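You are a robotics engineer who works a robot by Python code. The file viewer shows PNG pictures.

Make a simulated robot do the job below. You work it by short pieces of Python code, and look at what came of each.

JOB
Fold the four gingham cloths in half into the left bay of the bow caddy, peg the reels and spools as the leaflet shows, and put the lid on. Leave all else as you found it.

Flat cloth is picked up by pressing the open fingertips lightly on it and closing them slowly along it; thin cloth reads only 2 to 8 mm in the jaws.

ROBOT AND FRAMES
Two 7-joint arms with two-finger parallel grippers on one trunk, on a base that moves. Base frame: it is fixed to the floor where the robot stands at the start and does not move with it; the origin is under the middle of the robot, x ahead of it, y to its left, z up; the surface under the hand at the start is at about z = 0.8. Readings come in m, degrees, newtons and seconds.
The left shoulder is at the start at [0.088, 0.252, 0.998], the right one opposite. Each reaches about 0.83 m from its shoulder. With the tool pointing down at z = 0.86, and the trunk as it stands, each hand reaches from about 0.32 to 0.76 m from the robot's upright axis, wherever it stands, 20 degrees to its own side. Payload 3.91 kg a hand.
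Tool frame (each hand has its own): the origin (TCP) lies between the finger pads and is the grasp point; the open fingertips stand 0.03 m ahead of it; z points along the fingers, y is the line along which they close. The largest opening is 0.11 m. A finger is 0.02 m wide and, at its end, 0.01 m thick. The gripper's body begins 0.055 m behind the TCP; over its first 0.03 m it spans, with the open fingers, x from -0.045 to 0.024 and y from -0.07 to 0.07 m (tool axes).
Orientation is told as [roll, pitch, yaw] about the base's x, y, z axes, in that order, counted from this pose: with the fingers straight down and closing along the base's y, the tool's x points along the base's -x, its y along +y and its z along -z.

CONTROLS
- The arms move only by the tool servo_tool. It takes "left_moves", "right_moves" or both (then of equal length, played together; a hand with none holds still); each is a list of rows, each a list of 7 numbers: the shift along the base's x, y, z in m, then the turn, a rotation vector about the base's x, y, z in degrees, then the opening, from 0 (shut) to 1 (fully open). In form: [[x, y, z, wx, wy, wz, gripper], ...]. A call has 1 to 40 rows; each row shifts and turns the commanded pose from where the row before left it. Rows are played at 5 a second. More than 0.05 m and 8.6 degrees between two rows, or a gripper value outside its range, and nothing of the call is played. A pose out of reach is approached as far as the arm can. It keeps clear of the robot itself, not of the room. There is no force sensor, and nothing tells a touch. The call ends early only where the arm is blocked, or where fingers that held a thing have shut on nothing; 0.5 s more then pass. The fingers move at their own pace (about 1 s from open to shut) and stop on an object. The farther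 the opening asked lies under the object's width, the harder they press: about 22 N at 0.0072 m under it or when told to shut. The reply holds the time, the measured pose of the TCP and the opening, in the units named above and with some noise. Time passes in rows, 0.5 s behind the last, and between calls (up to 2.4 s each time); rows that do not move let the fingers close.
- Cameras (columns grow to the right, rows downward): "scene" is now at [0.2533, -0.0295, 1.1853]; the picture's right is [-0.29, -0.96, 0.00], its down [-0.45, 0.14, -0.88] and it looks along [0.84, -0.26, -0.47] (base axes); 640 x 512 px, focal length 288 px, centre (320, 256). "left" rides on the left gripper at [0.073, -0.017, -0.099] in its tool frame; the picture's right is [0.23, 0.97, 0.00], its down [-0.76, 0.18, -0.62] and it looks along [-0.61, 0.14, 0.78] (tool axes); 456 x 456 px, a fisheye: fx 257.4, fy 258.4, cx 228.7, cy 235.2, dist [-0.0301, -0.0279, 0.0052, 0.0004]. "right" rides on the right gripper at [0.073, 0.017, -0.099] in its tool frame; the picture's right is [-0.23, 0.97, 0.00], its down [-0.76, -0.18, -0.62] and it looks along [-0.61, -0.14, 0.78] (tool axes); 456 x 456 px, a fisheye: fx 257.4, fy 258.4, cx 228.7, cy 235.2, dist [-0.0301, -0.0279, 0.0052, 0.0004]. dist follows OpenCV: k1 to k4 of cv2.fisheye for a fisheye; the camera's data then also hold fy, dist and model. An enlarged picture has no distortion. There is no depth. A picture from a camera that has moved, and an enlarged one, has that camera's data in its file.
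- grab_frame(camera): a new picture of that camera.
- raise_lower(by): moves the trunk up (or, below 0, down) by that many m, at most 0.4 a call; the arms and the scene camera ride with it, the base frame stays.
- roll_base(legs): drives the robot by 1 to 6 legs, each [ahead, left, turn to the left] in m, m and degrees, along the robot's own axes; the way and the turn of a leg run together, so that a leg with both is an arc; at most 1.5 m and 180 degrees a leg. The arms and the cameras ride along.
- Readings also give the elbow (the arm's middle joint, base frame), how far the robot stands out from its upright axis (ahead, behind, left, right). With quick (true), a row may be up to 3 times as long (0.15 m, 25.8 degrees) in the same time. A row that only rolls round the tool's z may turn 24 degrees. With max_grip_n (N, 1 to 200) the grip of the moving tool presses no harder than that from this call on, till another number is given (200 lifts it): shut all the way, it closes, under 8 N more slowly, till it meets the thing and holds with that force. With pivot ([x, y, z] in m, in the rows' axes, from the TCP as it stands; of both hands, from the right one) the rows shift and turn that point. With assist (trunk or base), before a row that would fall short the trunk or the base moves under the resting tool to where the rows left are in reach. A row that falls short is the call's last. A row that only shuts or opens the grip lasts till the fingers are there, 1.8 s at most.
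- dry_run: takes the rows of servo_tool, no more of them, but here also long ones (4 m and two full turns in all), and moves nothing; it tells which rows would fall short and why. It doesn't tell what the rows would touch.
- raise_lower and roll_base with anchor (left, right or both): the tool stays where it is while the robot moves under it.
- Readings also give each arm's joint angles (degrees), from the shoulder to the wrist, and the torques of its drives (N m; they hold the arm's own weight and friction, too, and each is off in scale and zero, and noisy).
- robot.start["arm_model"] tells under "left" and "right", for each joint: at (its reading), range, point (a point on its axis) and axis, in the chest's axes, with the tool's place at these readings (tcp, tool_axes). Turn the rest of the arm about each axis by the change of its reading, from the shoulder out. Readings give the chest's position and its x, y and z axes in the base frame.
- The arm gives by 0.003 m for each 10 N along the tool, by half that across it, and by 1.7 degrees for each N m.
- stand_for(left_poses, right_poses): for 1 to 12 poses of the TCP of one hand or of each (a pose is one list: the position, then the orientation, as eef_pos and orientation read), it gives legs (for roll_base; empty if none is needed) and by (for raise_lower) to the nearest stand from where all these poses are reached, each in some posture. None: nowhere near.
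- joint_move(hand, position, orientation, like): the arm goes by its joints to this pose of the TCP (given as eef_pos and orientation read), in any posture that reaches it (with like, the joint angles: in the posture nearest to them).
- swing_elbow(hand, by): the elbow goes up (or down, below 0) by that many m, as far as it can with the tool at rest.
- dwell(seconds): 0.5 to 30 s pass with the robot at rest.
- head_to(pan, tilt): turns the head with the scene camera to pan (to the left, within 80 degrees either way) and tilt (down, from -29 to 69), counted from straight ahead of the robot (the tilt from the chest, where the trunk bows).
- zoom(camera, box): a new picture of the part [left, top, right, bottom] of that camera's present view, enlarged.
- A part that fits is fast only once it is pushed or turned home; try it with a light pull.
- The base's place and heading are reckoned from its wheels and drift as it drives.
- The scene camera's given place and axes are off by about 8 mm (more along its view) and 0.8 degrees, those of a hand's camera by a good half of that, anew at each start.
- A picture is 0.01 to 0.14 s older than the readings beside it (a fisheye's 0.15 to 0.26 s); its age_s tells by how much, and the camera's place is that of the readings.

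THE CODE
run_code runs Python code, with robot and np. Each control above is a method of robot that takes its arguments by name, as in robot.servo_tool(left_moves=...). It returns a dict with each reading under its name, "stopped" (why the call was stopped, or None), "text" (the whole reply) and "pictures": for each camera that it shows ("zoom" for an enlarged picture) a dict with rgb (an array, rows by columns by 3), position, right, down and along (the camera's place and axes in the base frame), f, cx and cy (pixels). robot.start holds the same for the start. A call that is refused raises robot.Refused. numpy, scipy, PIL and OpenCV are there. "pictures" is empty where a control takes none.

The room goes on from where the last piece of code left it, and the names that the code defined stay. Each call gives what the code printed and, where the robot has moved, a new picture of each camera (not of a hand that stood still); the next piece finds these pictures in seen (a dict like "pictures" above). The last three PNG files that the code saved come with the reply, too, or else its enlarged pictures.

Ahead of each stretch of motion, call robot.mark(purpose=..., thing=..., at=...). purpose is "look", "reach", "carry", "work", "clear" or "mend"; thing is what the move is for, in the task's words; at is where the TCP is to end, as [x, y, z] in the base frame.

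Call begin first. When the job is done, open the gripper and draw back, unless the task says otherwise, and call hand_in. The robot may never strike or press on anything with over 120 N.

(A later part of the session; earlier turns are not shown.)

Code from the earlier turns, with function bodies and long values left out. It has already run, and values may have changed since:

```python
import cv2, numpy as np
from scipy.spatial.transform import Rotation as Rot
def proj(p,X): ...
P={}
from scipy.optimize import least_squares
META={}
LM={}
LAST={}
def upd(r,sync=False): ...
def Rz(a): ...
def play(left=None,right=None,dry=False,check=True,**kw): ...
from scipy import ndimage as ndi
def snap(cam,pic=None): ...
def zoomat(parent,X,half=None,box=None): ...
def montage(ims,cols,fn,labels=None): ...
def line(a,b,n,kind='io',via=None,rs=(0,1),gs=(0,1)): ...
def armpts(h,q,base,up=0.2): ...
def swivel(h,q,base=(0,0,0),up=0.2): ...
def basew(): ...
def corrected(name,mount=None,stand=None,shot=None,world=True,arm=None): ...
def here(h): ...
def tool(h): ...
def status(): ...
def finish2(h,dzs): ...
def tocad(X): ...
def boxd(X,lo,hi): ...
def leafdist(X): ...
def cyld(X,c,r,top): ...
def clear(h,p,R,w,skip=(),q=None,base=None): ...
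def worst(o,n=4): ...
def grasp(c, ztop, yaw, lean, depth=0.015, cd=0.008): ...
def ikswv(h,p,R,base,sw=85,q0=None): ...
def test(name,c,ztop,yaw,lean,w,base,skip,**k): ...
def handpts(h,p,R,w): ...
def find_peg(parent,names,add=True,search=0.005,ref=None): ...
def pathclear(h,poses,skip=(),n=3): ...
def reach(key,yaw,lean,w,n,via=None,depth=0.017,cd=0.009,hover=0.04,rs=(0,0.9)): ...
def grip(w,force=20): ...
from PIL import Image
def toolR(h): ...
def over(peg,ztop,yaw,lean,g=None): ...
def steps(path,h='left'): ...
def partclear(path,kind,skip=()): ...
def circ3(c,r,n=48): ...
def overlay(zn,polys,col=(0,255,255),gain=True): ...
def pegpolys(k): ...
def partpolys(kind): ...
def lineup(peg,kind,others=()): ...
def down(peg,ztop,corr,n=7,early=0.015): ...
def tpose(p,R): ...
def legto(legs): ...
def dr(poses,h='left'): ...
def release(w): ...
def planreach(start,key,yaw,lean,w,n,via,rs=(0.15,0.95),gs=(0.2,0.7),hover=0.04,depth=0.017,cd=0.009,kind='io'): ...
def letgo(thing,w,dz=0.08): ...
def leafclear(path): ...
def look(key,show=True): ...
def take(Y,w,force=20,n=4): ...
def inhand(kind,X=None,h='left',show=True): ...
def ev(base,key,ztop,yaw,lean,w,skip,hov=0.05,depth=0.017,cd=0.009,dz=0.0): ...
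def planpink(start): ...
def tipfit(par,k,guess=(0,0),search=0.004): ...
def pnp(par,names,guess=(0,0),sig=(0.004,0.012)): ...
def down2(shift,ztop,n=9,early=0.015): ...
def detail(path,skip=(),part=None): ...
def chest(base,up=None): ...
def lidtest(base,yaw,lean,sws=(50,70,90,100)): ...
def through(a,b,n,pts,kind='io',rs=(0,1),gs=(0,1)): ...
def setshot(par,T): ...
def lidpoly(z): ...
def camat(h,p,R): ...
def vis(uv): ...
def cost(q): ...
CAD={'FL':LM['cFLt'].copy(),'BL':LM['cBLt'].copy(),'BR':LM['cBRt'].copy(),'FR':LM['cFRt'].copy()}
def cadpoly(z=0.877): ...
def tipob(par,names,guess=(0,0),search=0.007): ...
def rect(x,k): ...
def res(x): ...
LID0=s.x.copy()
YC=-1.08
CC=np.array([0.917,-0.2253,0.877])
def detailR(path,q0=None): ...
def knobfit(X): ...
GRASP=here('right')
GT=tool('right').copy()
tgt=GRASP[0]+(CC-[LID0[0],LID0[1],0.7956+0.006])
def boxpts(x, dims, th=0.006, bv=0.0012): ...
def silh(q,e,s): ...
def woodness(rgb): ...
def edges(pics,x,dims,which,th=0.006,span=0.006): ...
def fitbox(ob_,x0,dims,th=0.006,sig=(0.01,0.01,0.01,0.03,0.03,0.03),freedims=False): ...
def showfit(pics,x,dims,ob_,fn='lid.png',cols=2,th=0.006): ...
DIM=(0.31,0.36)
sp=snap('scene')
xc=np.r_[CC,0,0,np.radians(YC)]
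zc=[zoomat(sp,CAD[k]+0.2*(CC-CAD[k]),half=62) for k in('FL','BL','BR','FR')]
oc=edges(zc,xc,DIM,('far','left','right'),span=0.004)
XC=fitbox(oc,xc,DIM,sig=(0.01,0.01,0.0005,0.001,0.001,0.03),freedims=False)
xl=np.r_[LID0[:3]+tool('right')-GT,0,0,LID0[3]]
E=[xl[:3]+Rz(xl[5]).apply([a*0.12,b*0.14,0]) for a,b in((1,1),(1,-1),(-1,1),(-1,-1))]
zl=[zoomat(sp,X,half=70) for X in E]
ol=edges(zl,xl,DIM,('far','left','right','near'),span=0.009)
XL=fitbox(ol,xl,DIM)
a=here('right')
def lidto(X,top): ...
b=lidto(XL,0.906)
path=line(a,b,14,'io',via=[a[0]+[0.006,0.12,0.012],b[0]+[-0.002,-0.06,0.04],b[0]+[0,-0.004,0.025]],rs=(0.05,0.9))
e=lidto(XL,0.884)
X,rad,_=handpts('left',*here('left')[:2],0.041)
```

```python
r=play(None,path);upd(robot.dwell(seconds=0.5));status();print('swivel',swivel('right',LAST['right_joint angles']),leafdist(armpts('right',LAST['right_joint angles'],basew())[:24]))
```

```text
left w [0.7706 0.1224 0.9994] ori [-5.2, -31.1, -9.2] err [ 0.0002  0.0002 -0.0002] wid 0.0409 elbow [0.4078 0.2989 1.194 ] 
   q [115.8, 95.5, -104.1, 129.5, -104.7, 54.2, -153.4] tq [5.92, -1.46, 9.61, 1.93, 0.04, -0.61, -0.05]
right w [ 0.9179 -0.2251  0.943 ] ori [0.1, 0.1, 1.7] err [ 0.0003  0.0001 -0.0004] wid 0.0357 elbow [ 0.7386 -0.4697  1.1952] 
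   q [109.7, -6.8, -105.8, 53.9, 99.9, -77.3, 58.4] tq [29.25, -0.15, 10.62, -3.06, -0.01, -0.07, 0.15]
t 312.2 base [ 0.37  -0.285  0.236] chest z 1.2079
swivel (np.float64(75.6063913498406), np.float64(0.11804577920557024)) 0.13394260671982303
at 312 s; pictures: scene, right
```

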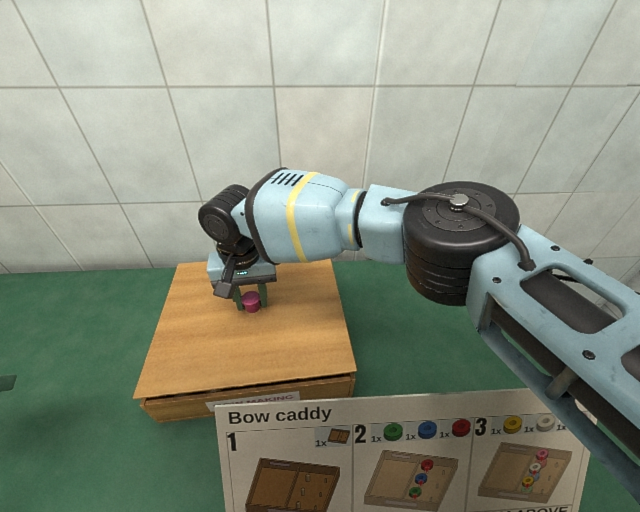

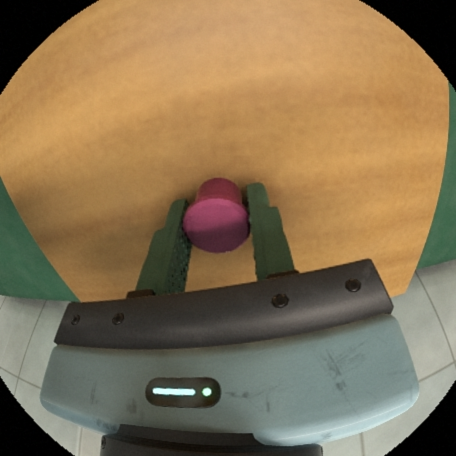

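```python
sp=snap('scene');lp=snap('left')
def lidpics(sp,x,half=66): return [zoomat(sp,x[:3]+Rz(x[5]).apply([a*0.12,b*0.145,-0.01]),half=half) for a,b in((1,1),(1,-1),(-1,1),(-1,-1))]
xl=np.r_[XC[:2],0.906,0,0,XC[5]];zl=lidpics(sp,xl);ol=edges(zl,xl,DIM,('far','left','right'),span=0.007);XL=fitbox(ol,xl,DIM);print('caddy',XC[:3],np.degrees(XC[5]))
def both(zn,x):
    im=overlay(zn,[]);q=corrected(zn)
    for xx,col,th in((x,(0,255,255),0.006),(XC,(255,0,255),0.0025)):
        for k,e in boxpts(xx,DIM,th).items():
            U,_,_=silh(q,e,np.linspace(-e[2],e[2],60));cv2.polylines(im,[np.round(np.clip(U,-2000,2000)*16).astype(np.int32)],False,col,1,cv2.LINE_AA,4)
    return im
montage([both(z,XL) for z in zl],2,'lid.png')
zL=[zoomat(lp,CAD['FL']+[0,0,0.012],half=38),zoomat(lp,CAD['BL']+[0,0,0.012],half=38)]
montage([overlay(z,[]) for z in zL]+[both(z,XL) for z in zL],2,'cad.png')
```

```text
centre [ 0.9179 -0.2251  0.9069] rpy [ 0.22 -0.11 -0.62] [] rms 0.06 {'s631far': (10, 0.0), 's631left': (29, 0.0), 's632right': (29, -0.03), 's633left': (22, -0.0), 's634right': (23, -0.01)}
caddy [ 0.9167 -0.2255  0.879 ] -1.0501850545585378
at 312 s; pictures: lid.png, cad.png
```

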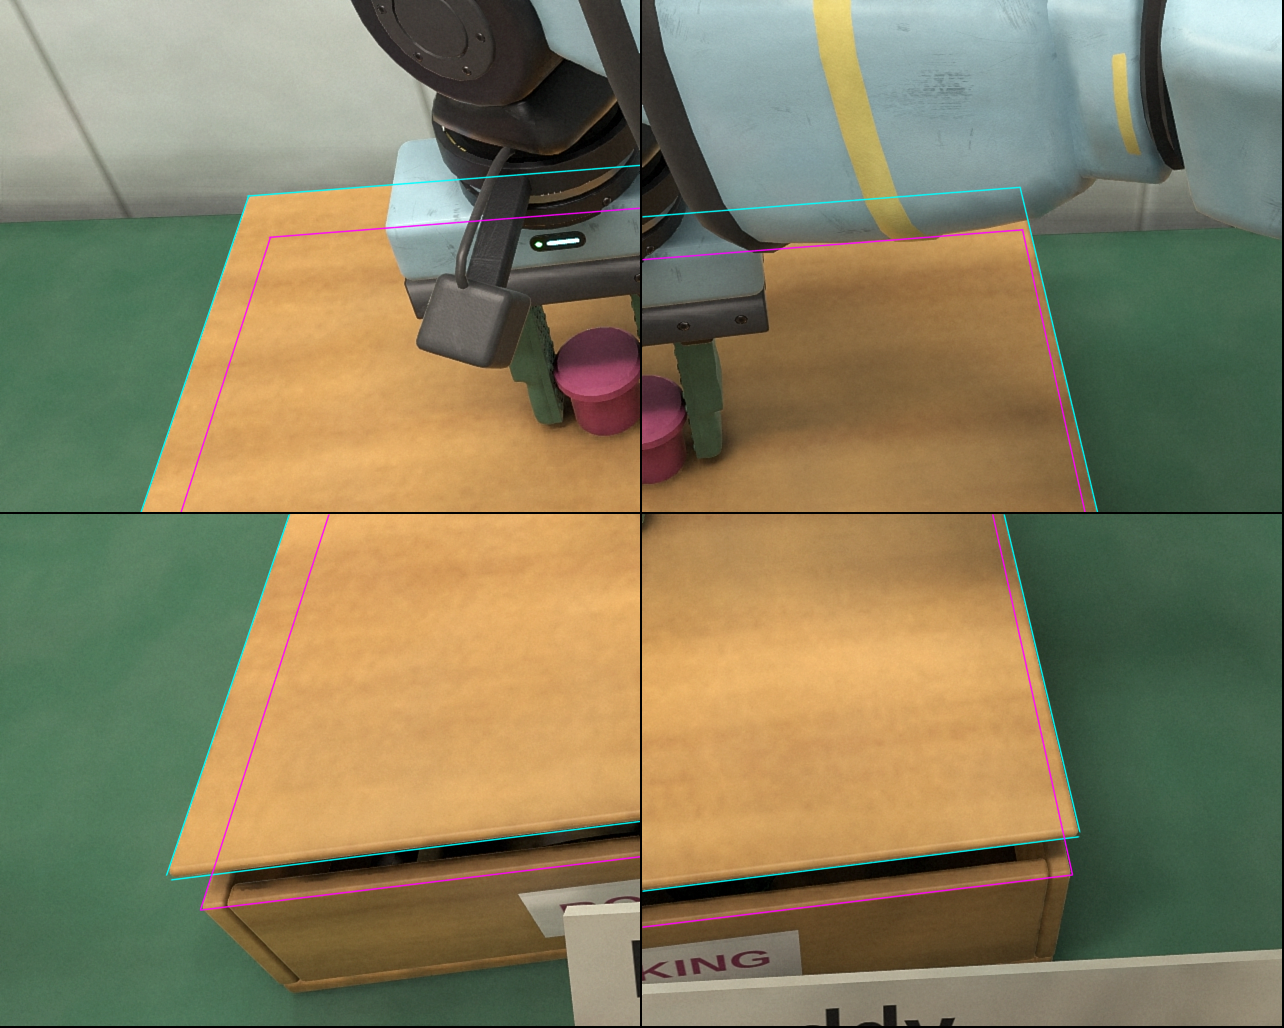

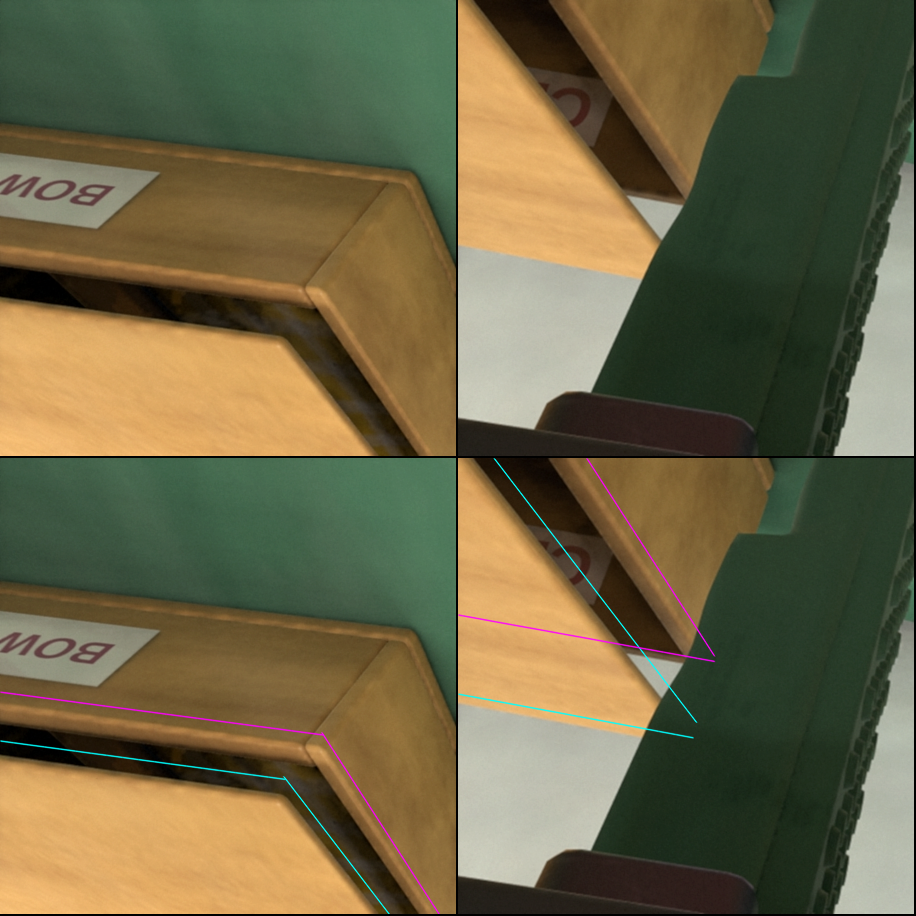

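```python
a=here('right');Xc=XL.copy();Xc[3:5]*=0.7
e=lidto(Xc,0.883);print(e[0]-a[0],(e[1]*a[1].inv()).as_euler('xyz',degrees=True))
path=[(np.r_[e[0][:2],a[0][2]+(e[0][2]-a[0][2])*s],e[1],a[2]) for s in(0.15,0.4,0.62,0.8,0.93,1.0)];path.append(path[-1])
r=play(None,path);status()
sp=snap('scene');lp=snap('left')
xl=np.r_[XC[:2],0.885,0,0,XC[5]];zl=lidpics(sp,xl);ol=edges(zl,xl,DIM,('far','left','right'),span=0.007);XL2=fitbox(ol,xl,DIM)
zL=[zoomat(lp,CAD['FL']+[0,0,0.005],half=38),zoomat(lp,CAD['BL']+[-0.03,0,0.005],half=38)]
zS=[zoomat(sp,CAD['FL'],half=40),zoomat(sp,CAD['FR'],half=40)]
montage([overlay(z,[]) for z in zS+zL],2,'cad.png')
```

```text
[-0.0011 -0.0004 -0.0239] [-0.1517  0.077  -0.4339]
left w [0.7705 0.1224 0.9995] ori [-5.2, -31.1, -9.2] err [ 0.0001  0.0002 -0.0001] wid 0.0409 elbow [0.4078 0.2989 1.194 ] 
   q [115.8, 95.4, -104.1, 129.5, -104.8, 54.2, -153.4] tq [5.51, -2.24, 9.56, 1.12, 0.05, -0.6, 0.06]
right w [ 0.9167 -0.2257  0.9197] ori [0.0, 0.1, 1.1] err [ 0.0003 -0.0002  0.0002] wid 0.0357 elbow [ 0.7378 -0.468   1.181 ] 
   q [107.2, -7.2, -106.5, 52.9, 98.3, -75.9, 58.8] tq [27.94, -1.23, 9.64, -2.93, -0.13, -0.1, 0.16]
t 313.8 base [ 0.37  -0.285  0.236] chest z 1.2079
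centre [ 0.9171 -0.2258  0.884 ] rpy [-0.13 -0.05 -1.18] [] rms 0.35 {'s639far': (10, 0.02), 's639left': (29, -0.01), 's640far': (2, 1.32), 's640right': (27, -0.02), 's641left': (22, 0.0), 's642right': (23, 0.02)}
at 314 s; pictures: scene, right, cad.png
```

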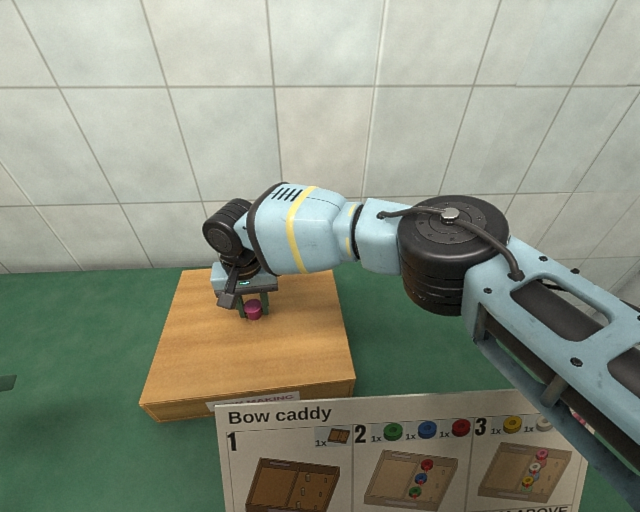

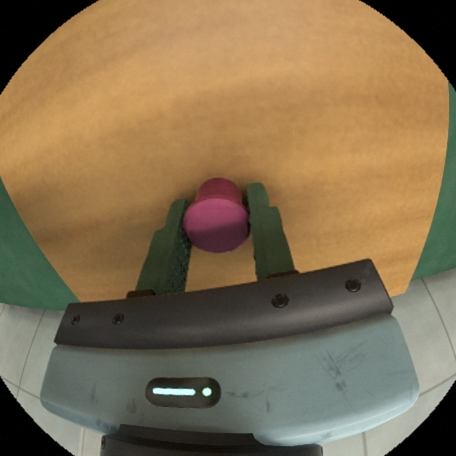

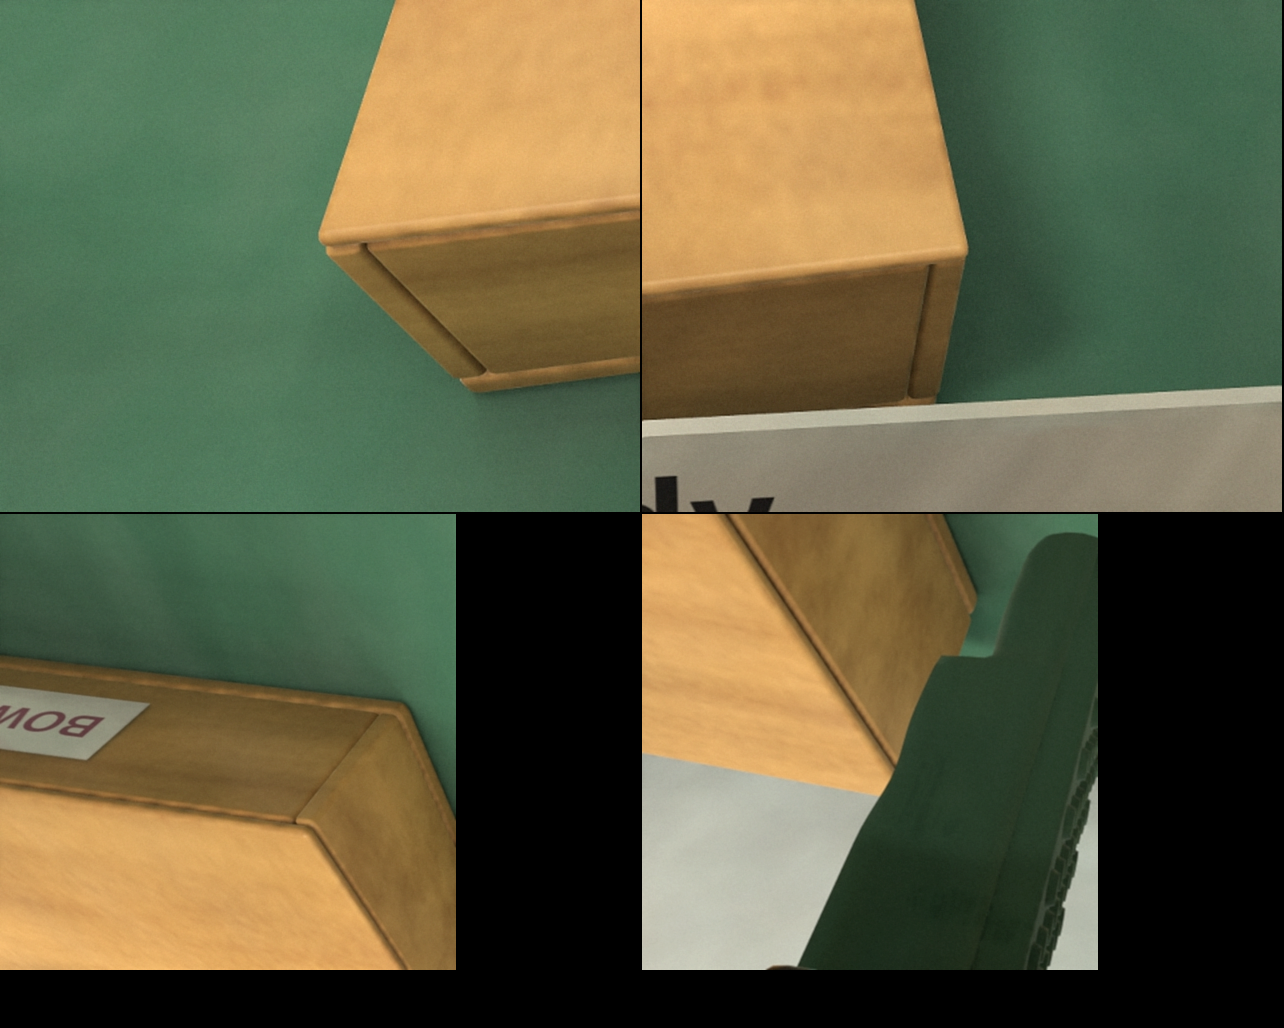

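```python
a=here('right');robot.mark(purpose='work',thing='lid',at=[float(x) for x in a[0]-[0,0,0.001]])
r=play(None,[(a[0]-[0,0,d],a[1],a[2]) for d in(0.004,0.008,0.008)]);status()
sp=snap('scene');lp=snap('left')
xl=np.r_[XC[:2],0.884,0,0,XC[5]];zl=lidpics(sp,xl);ol=[o for o in edges(zl,xl,DIM,('far','left','right'),span=0.007) if not(o[1]=='far' and o[2]<0.08)];XL2=fitbox(ol,xl,DIM)
zL=[zoomat(lp,CAD['FL']+[0,0,0.005],half=38),zoomat(lp,CAD['BL']+[-0.03,0,0.005],half=38)]
zS=[zoomat(sp,CAD['FL'],half=40),zoomat(sp,CAD['FR'],half=40)]
montage([overlay(z,[]) for z in zS+zL],2,'cad.png')
```

```text
left w [0.7693 0.1219 0.9996] ori [-5.2, -31.2, -9.2] err [-0.0011 -0.0003  0.    ] wid 0.0409 elbow [0.4078 0.2989 1.194 ] 
   q [115.7, 95.4, -104.2, 129.4, -104.8, 54.1, -153.4] tq [5.29, -1.73, 9.71, 1.14, 0.05, -0.65, 0.03]
right w [ 0.9167 -0.2257  0.9197] ori [0.0, 0.0, 1.1] err [ 0.0003 -0.0002  0.0082] wid 0.0357 elbow [ 0.7367 -0.4668  1.18  ] 
   q [106.9, -7.4, -106.3, 52.2, 98.1, -75.9, 58.4] tq [17.31, -0.87, 4.19, -1.47, -0.1, 0.46, 0.25]
t 314.5 base [ 0.37  -0.285  0.236] chest z 1.2083
centre [ 0.9169 -0.2261  0.8837] rpy [ 0.03 -0.06 -1.19] [] rms 0.05 {'s649far': (10, 0.0), 's649left': (29, -0.0), 's650right': (26, 0.0), 's651left': (22, -0.0), 's652right': (23, 0.0)}
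at 315 s; pictures: scene, cad.png
```

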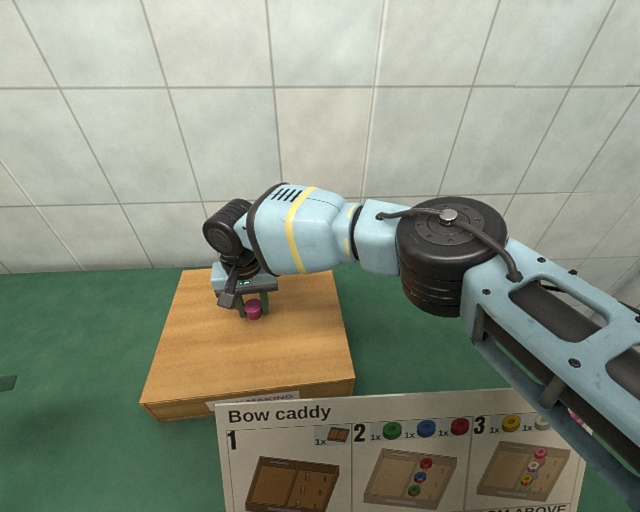

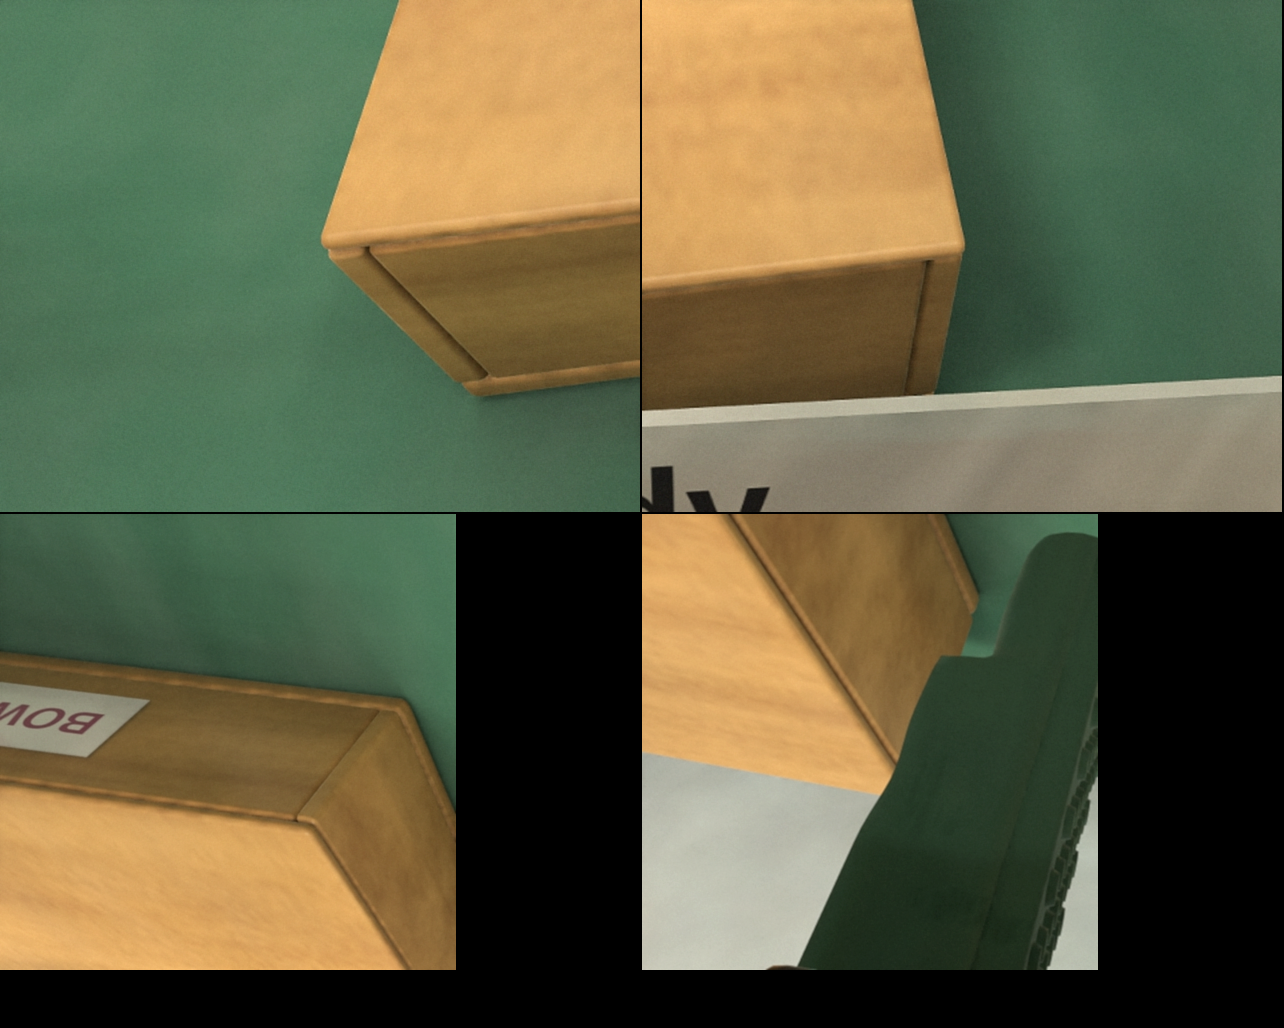

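```python
a=here('right');p0=a[0]+[0,0,0.0075];g=0.066/0.11
rel=[(p0,a[1],a[2]),(p0,a[1],g)];lift=[(p0+[0,0,d],a[1],g) for d in(0.012,0.034)]
end=(np.array([0.83,-0.50,1.13]),a[1],g)
path=rel+lift+through(lift[-1],end,11,[p0+[0,-0.004,0.07],p0+[-0.015,-0.06,0.135]],kind='out')
print(steps(path,'right'));pc=pathclear('right',path[3:],[],3);print(pc);assert min(pc[0].values())>0.03
robot.mark(purpose='clear',thing='lid',at=[float(x) for x in end[0]])
r=play(None,path);upd(robot.dwell(seconds=0.5));status()
sp=snap('scene');lp=snap('left');rp=snap('right')
xl=np.r_[XC[:2],0.884,0,0,XC[5]];zl=lidpics(sp,xl);ol=edges(zl,xl,DIM,('far','left','right'),span=0.007);XL3=fitbox(ol,xl,DIM);print('caddy',XC[:3],np.degrees(XC[5]))
z=zoomat(sp,None,box=[120,235,385,447]);Image.fromarray(P[z]['rgb']).resize((1280,1024)).save('cad.png')
I=[]
for k in('lfTL','lfTR'):
    zn=zoomat(sp,LM[k],half=40);im=overlay(zn,[]);u,v=proj(corrected(zn),LM[k])[0];cv2.circle(im,(int(u),int(v)),6,(255,0,0),1);I.append(im)
I+=[overlay(zoomat(rp,CAD[k],half=45),[]) for k in('FR','BR')]
montage(I,2,'lid.png')
```

```text
(array([0.007, 0.   , 0.012, 0.022, 0.044, 0.044, 0.043, 0.041, 0.038, 0.035, 0.032, 0.028, 0.024, 0.02 , 0.016]), array([0., 0., 0., 0., 0., 0., 0., 0., 0., 0., 0., 0., 0., 0., 0.]))
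({'pegM': 0.058, 'RblueP': 0.063, 'pile': 0.065}, array([132.,  45., -99., 106., 107., -93.,  60.]))
left w [0.7705 0.1225 0.9996] ori [-5.2, -31.1, -9.2] err [0.0001 0.0003 0.    ] wid 0.0409 elbow [0.4078 0.2989 1.194 ] 
   q [115.8, 95.5, -104.0, 129.5, -104.7, 54.2, -153.4] tq [6.25, -1.94, 10.12, 1.36, 0.11, -0.6, 0.03]
right w [ 0.8295 -0.4999  1.1297] ori [-0.1, -0.1, 1.3] err [-0.0005  0.     -0.0003] wid 0.0657 elbow [ 0.6504 -0.752   1.2972] 
   q [132.4, 44.7, -99.2, 105.9, 107.4, -92.5, 59.5] tq [19.49, -3.31, 11.07, -4.01, -0.01, -0.05, 0.16]
t 318.7 base [ 0.37  -0.285  0.236] chest z 1.2078
centre [ 0.9164 -0.226   0.8838] rpy [ 0.06 -0.11 -1.21] [] rms 0.13 {'s660far': (30, -0.02), 's660left': (29, -0.01), 's661far': (32, 0.05), 's661right': (32, 0.01), 's662left': (22, 0.0), 's663right': (23, -0.01)}
caddy [ 0.9167 -0.2255  0.879 ] -1.0501850545585378
at 319 s; pictures: scene, right, cad.png, lid.png
```

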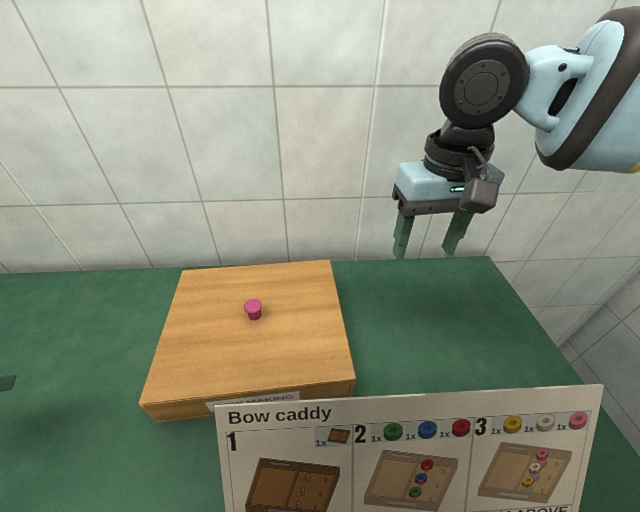

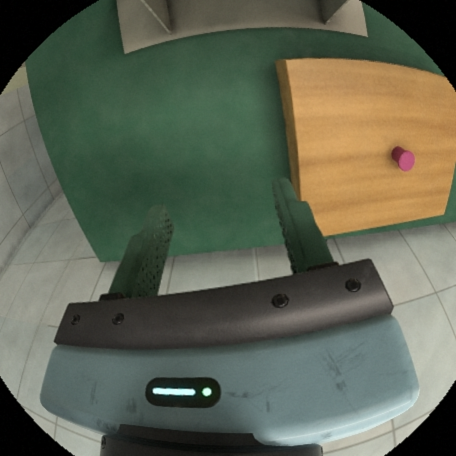

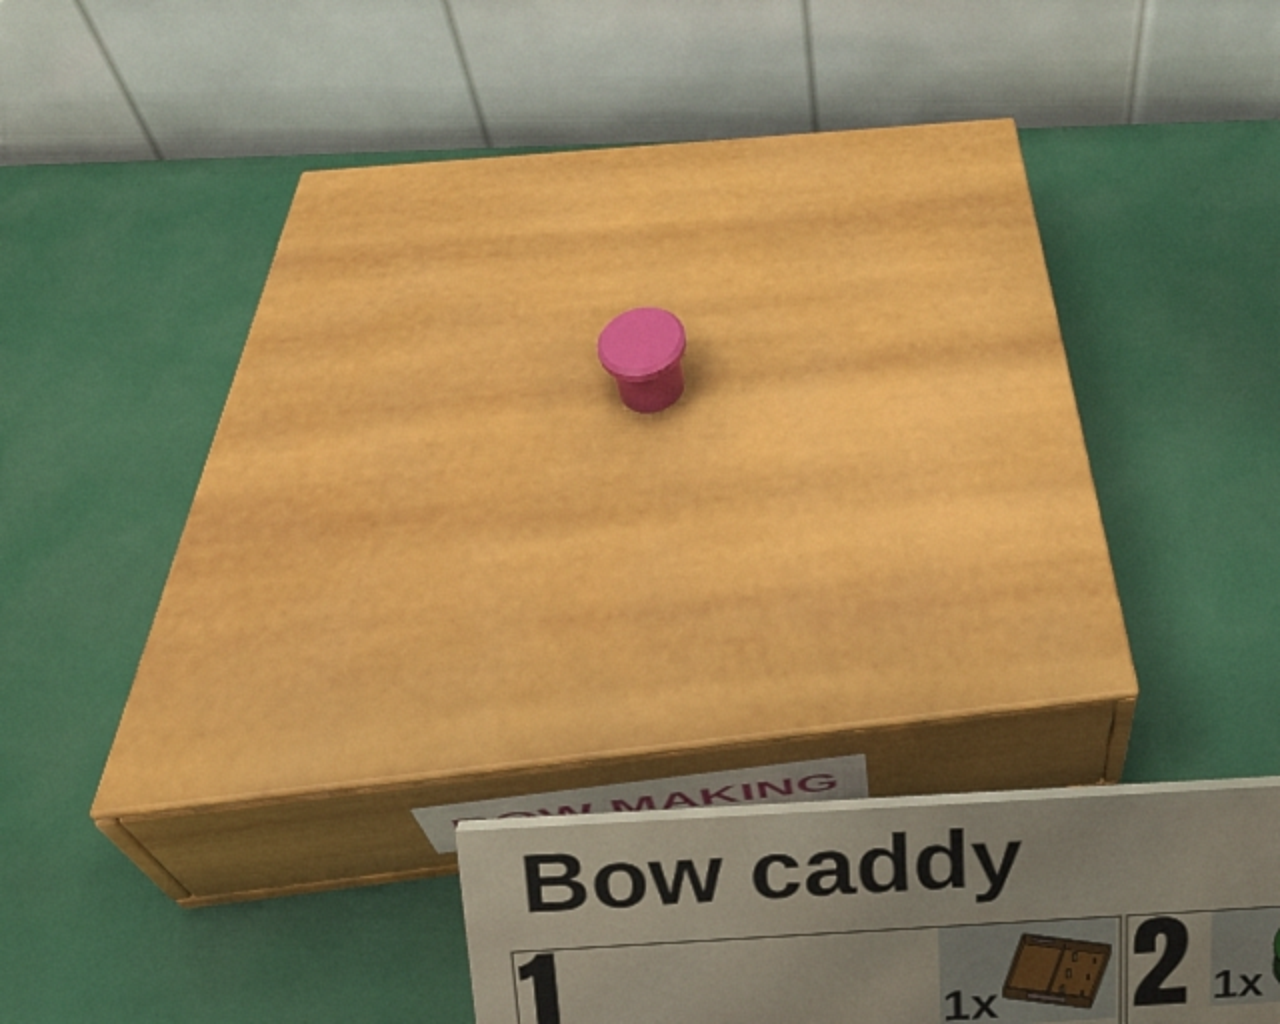

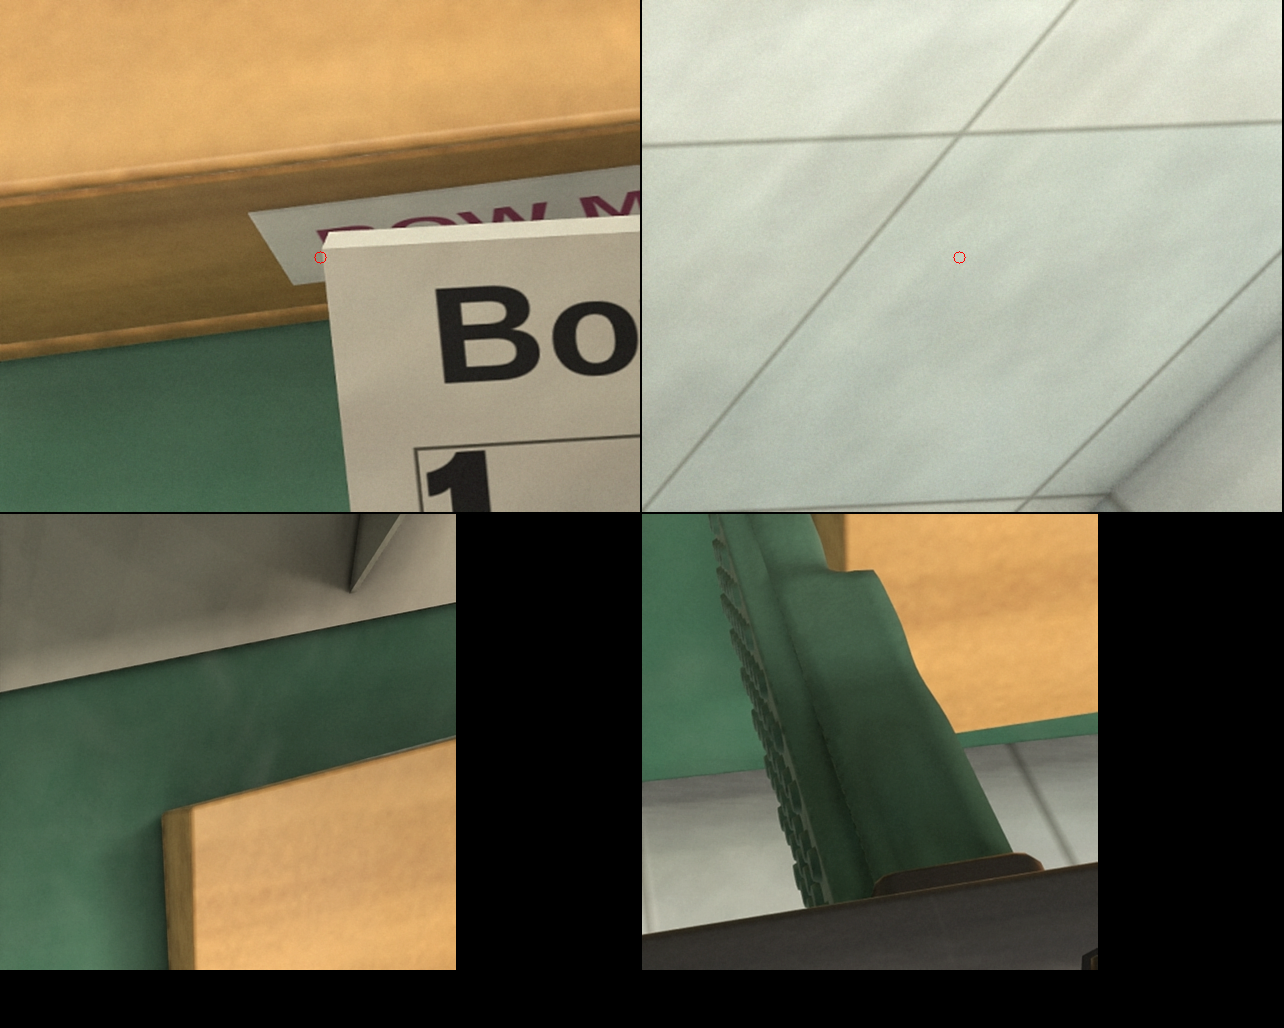

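Request:
hand_in()

```text
Handed in.
```

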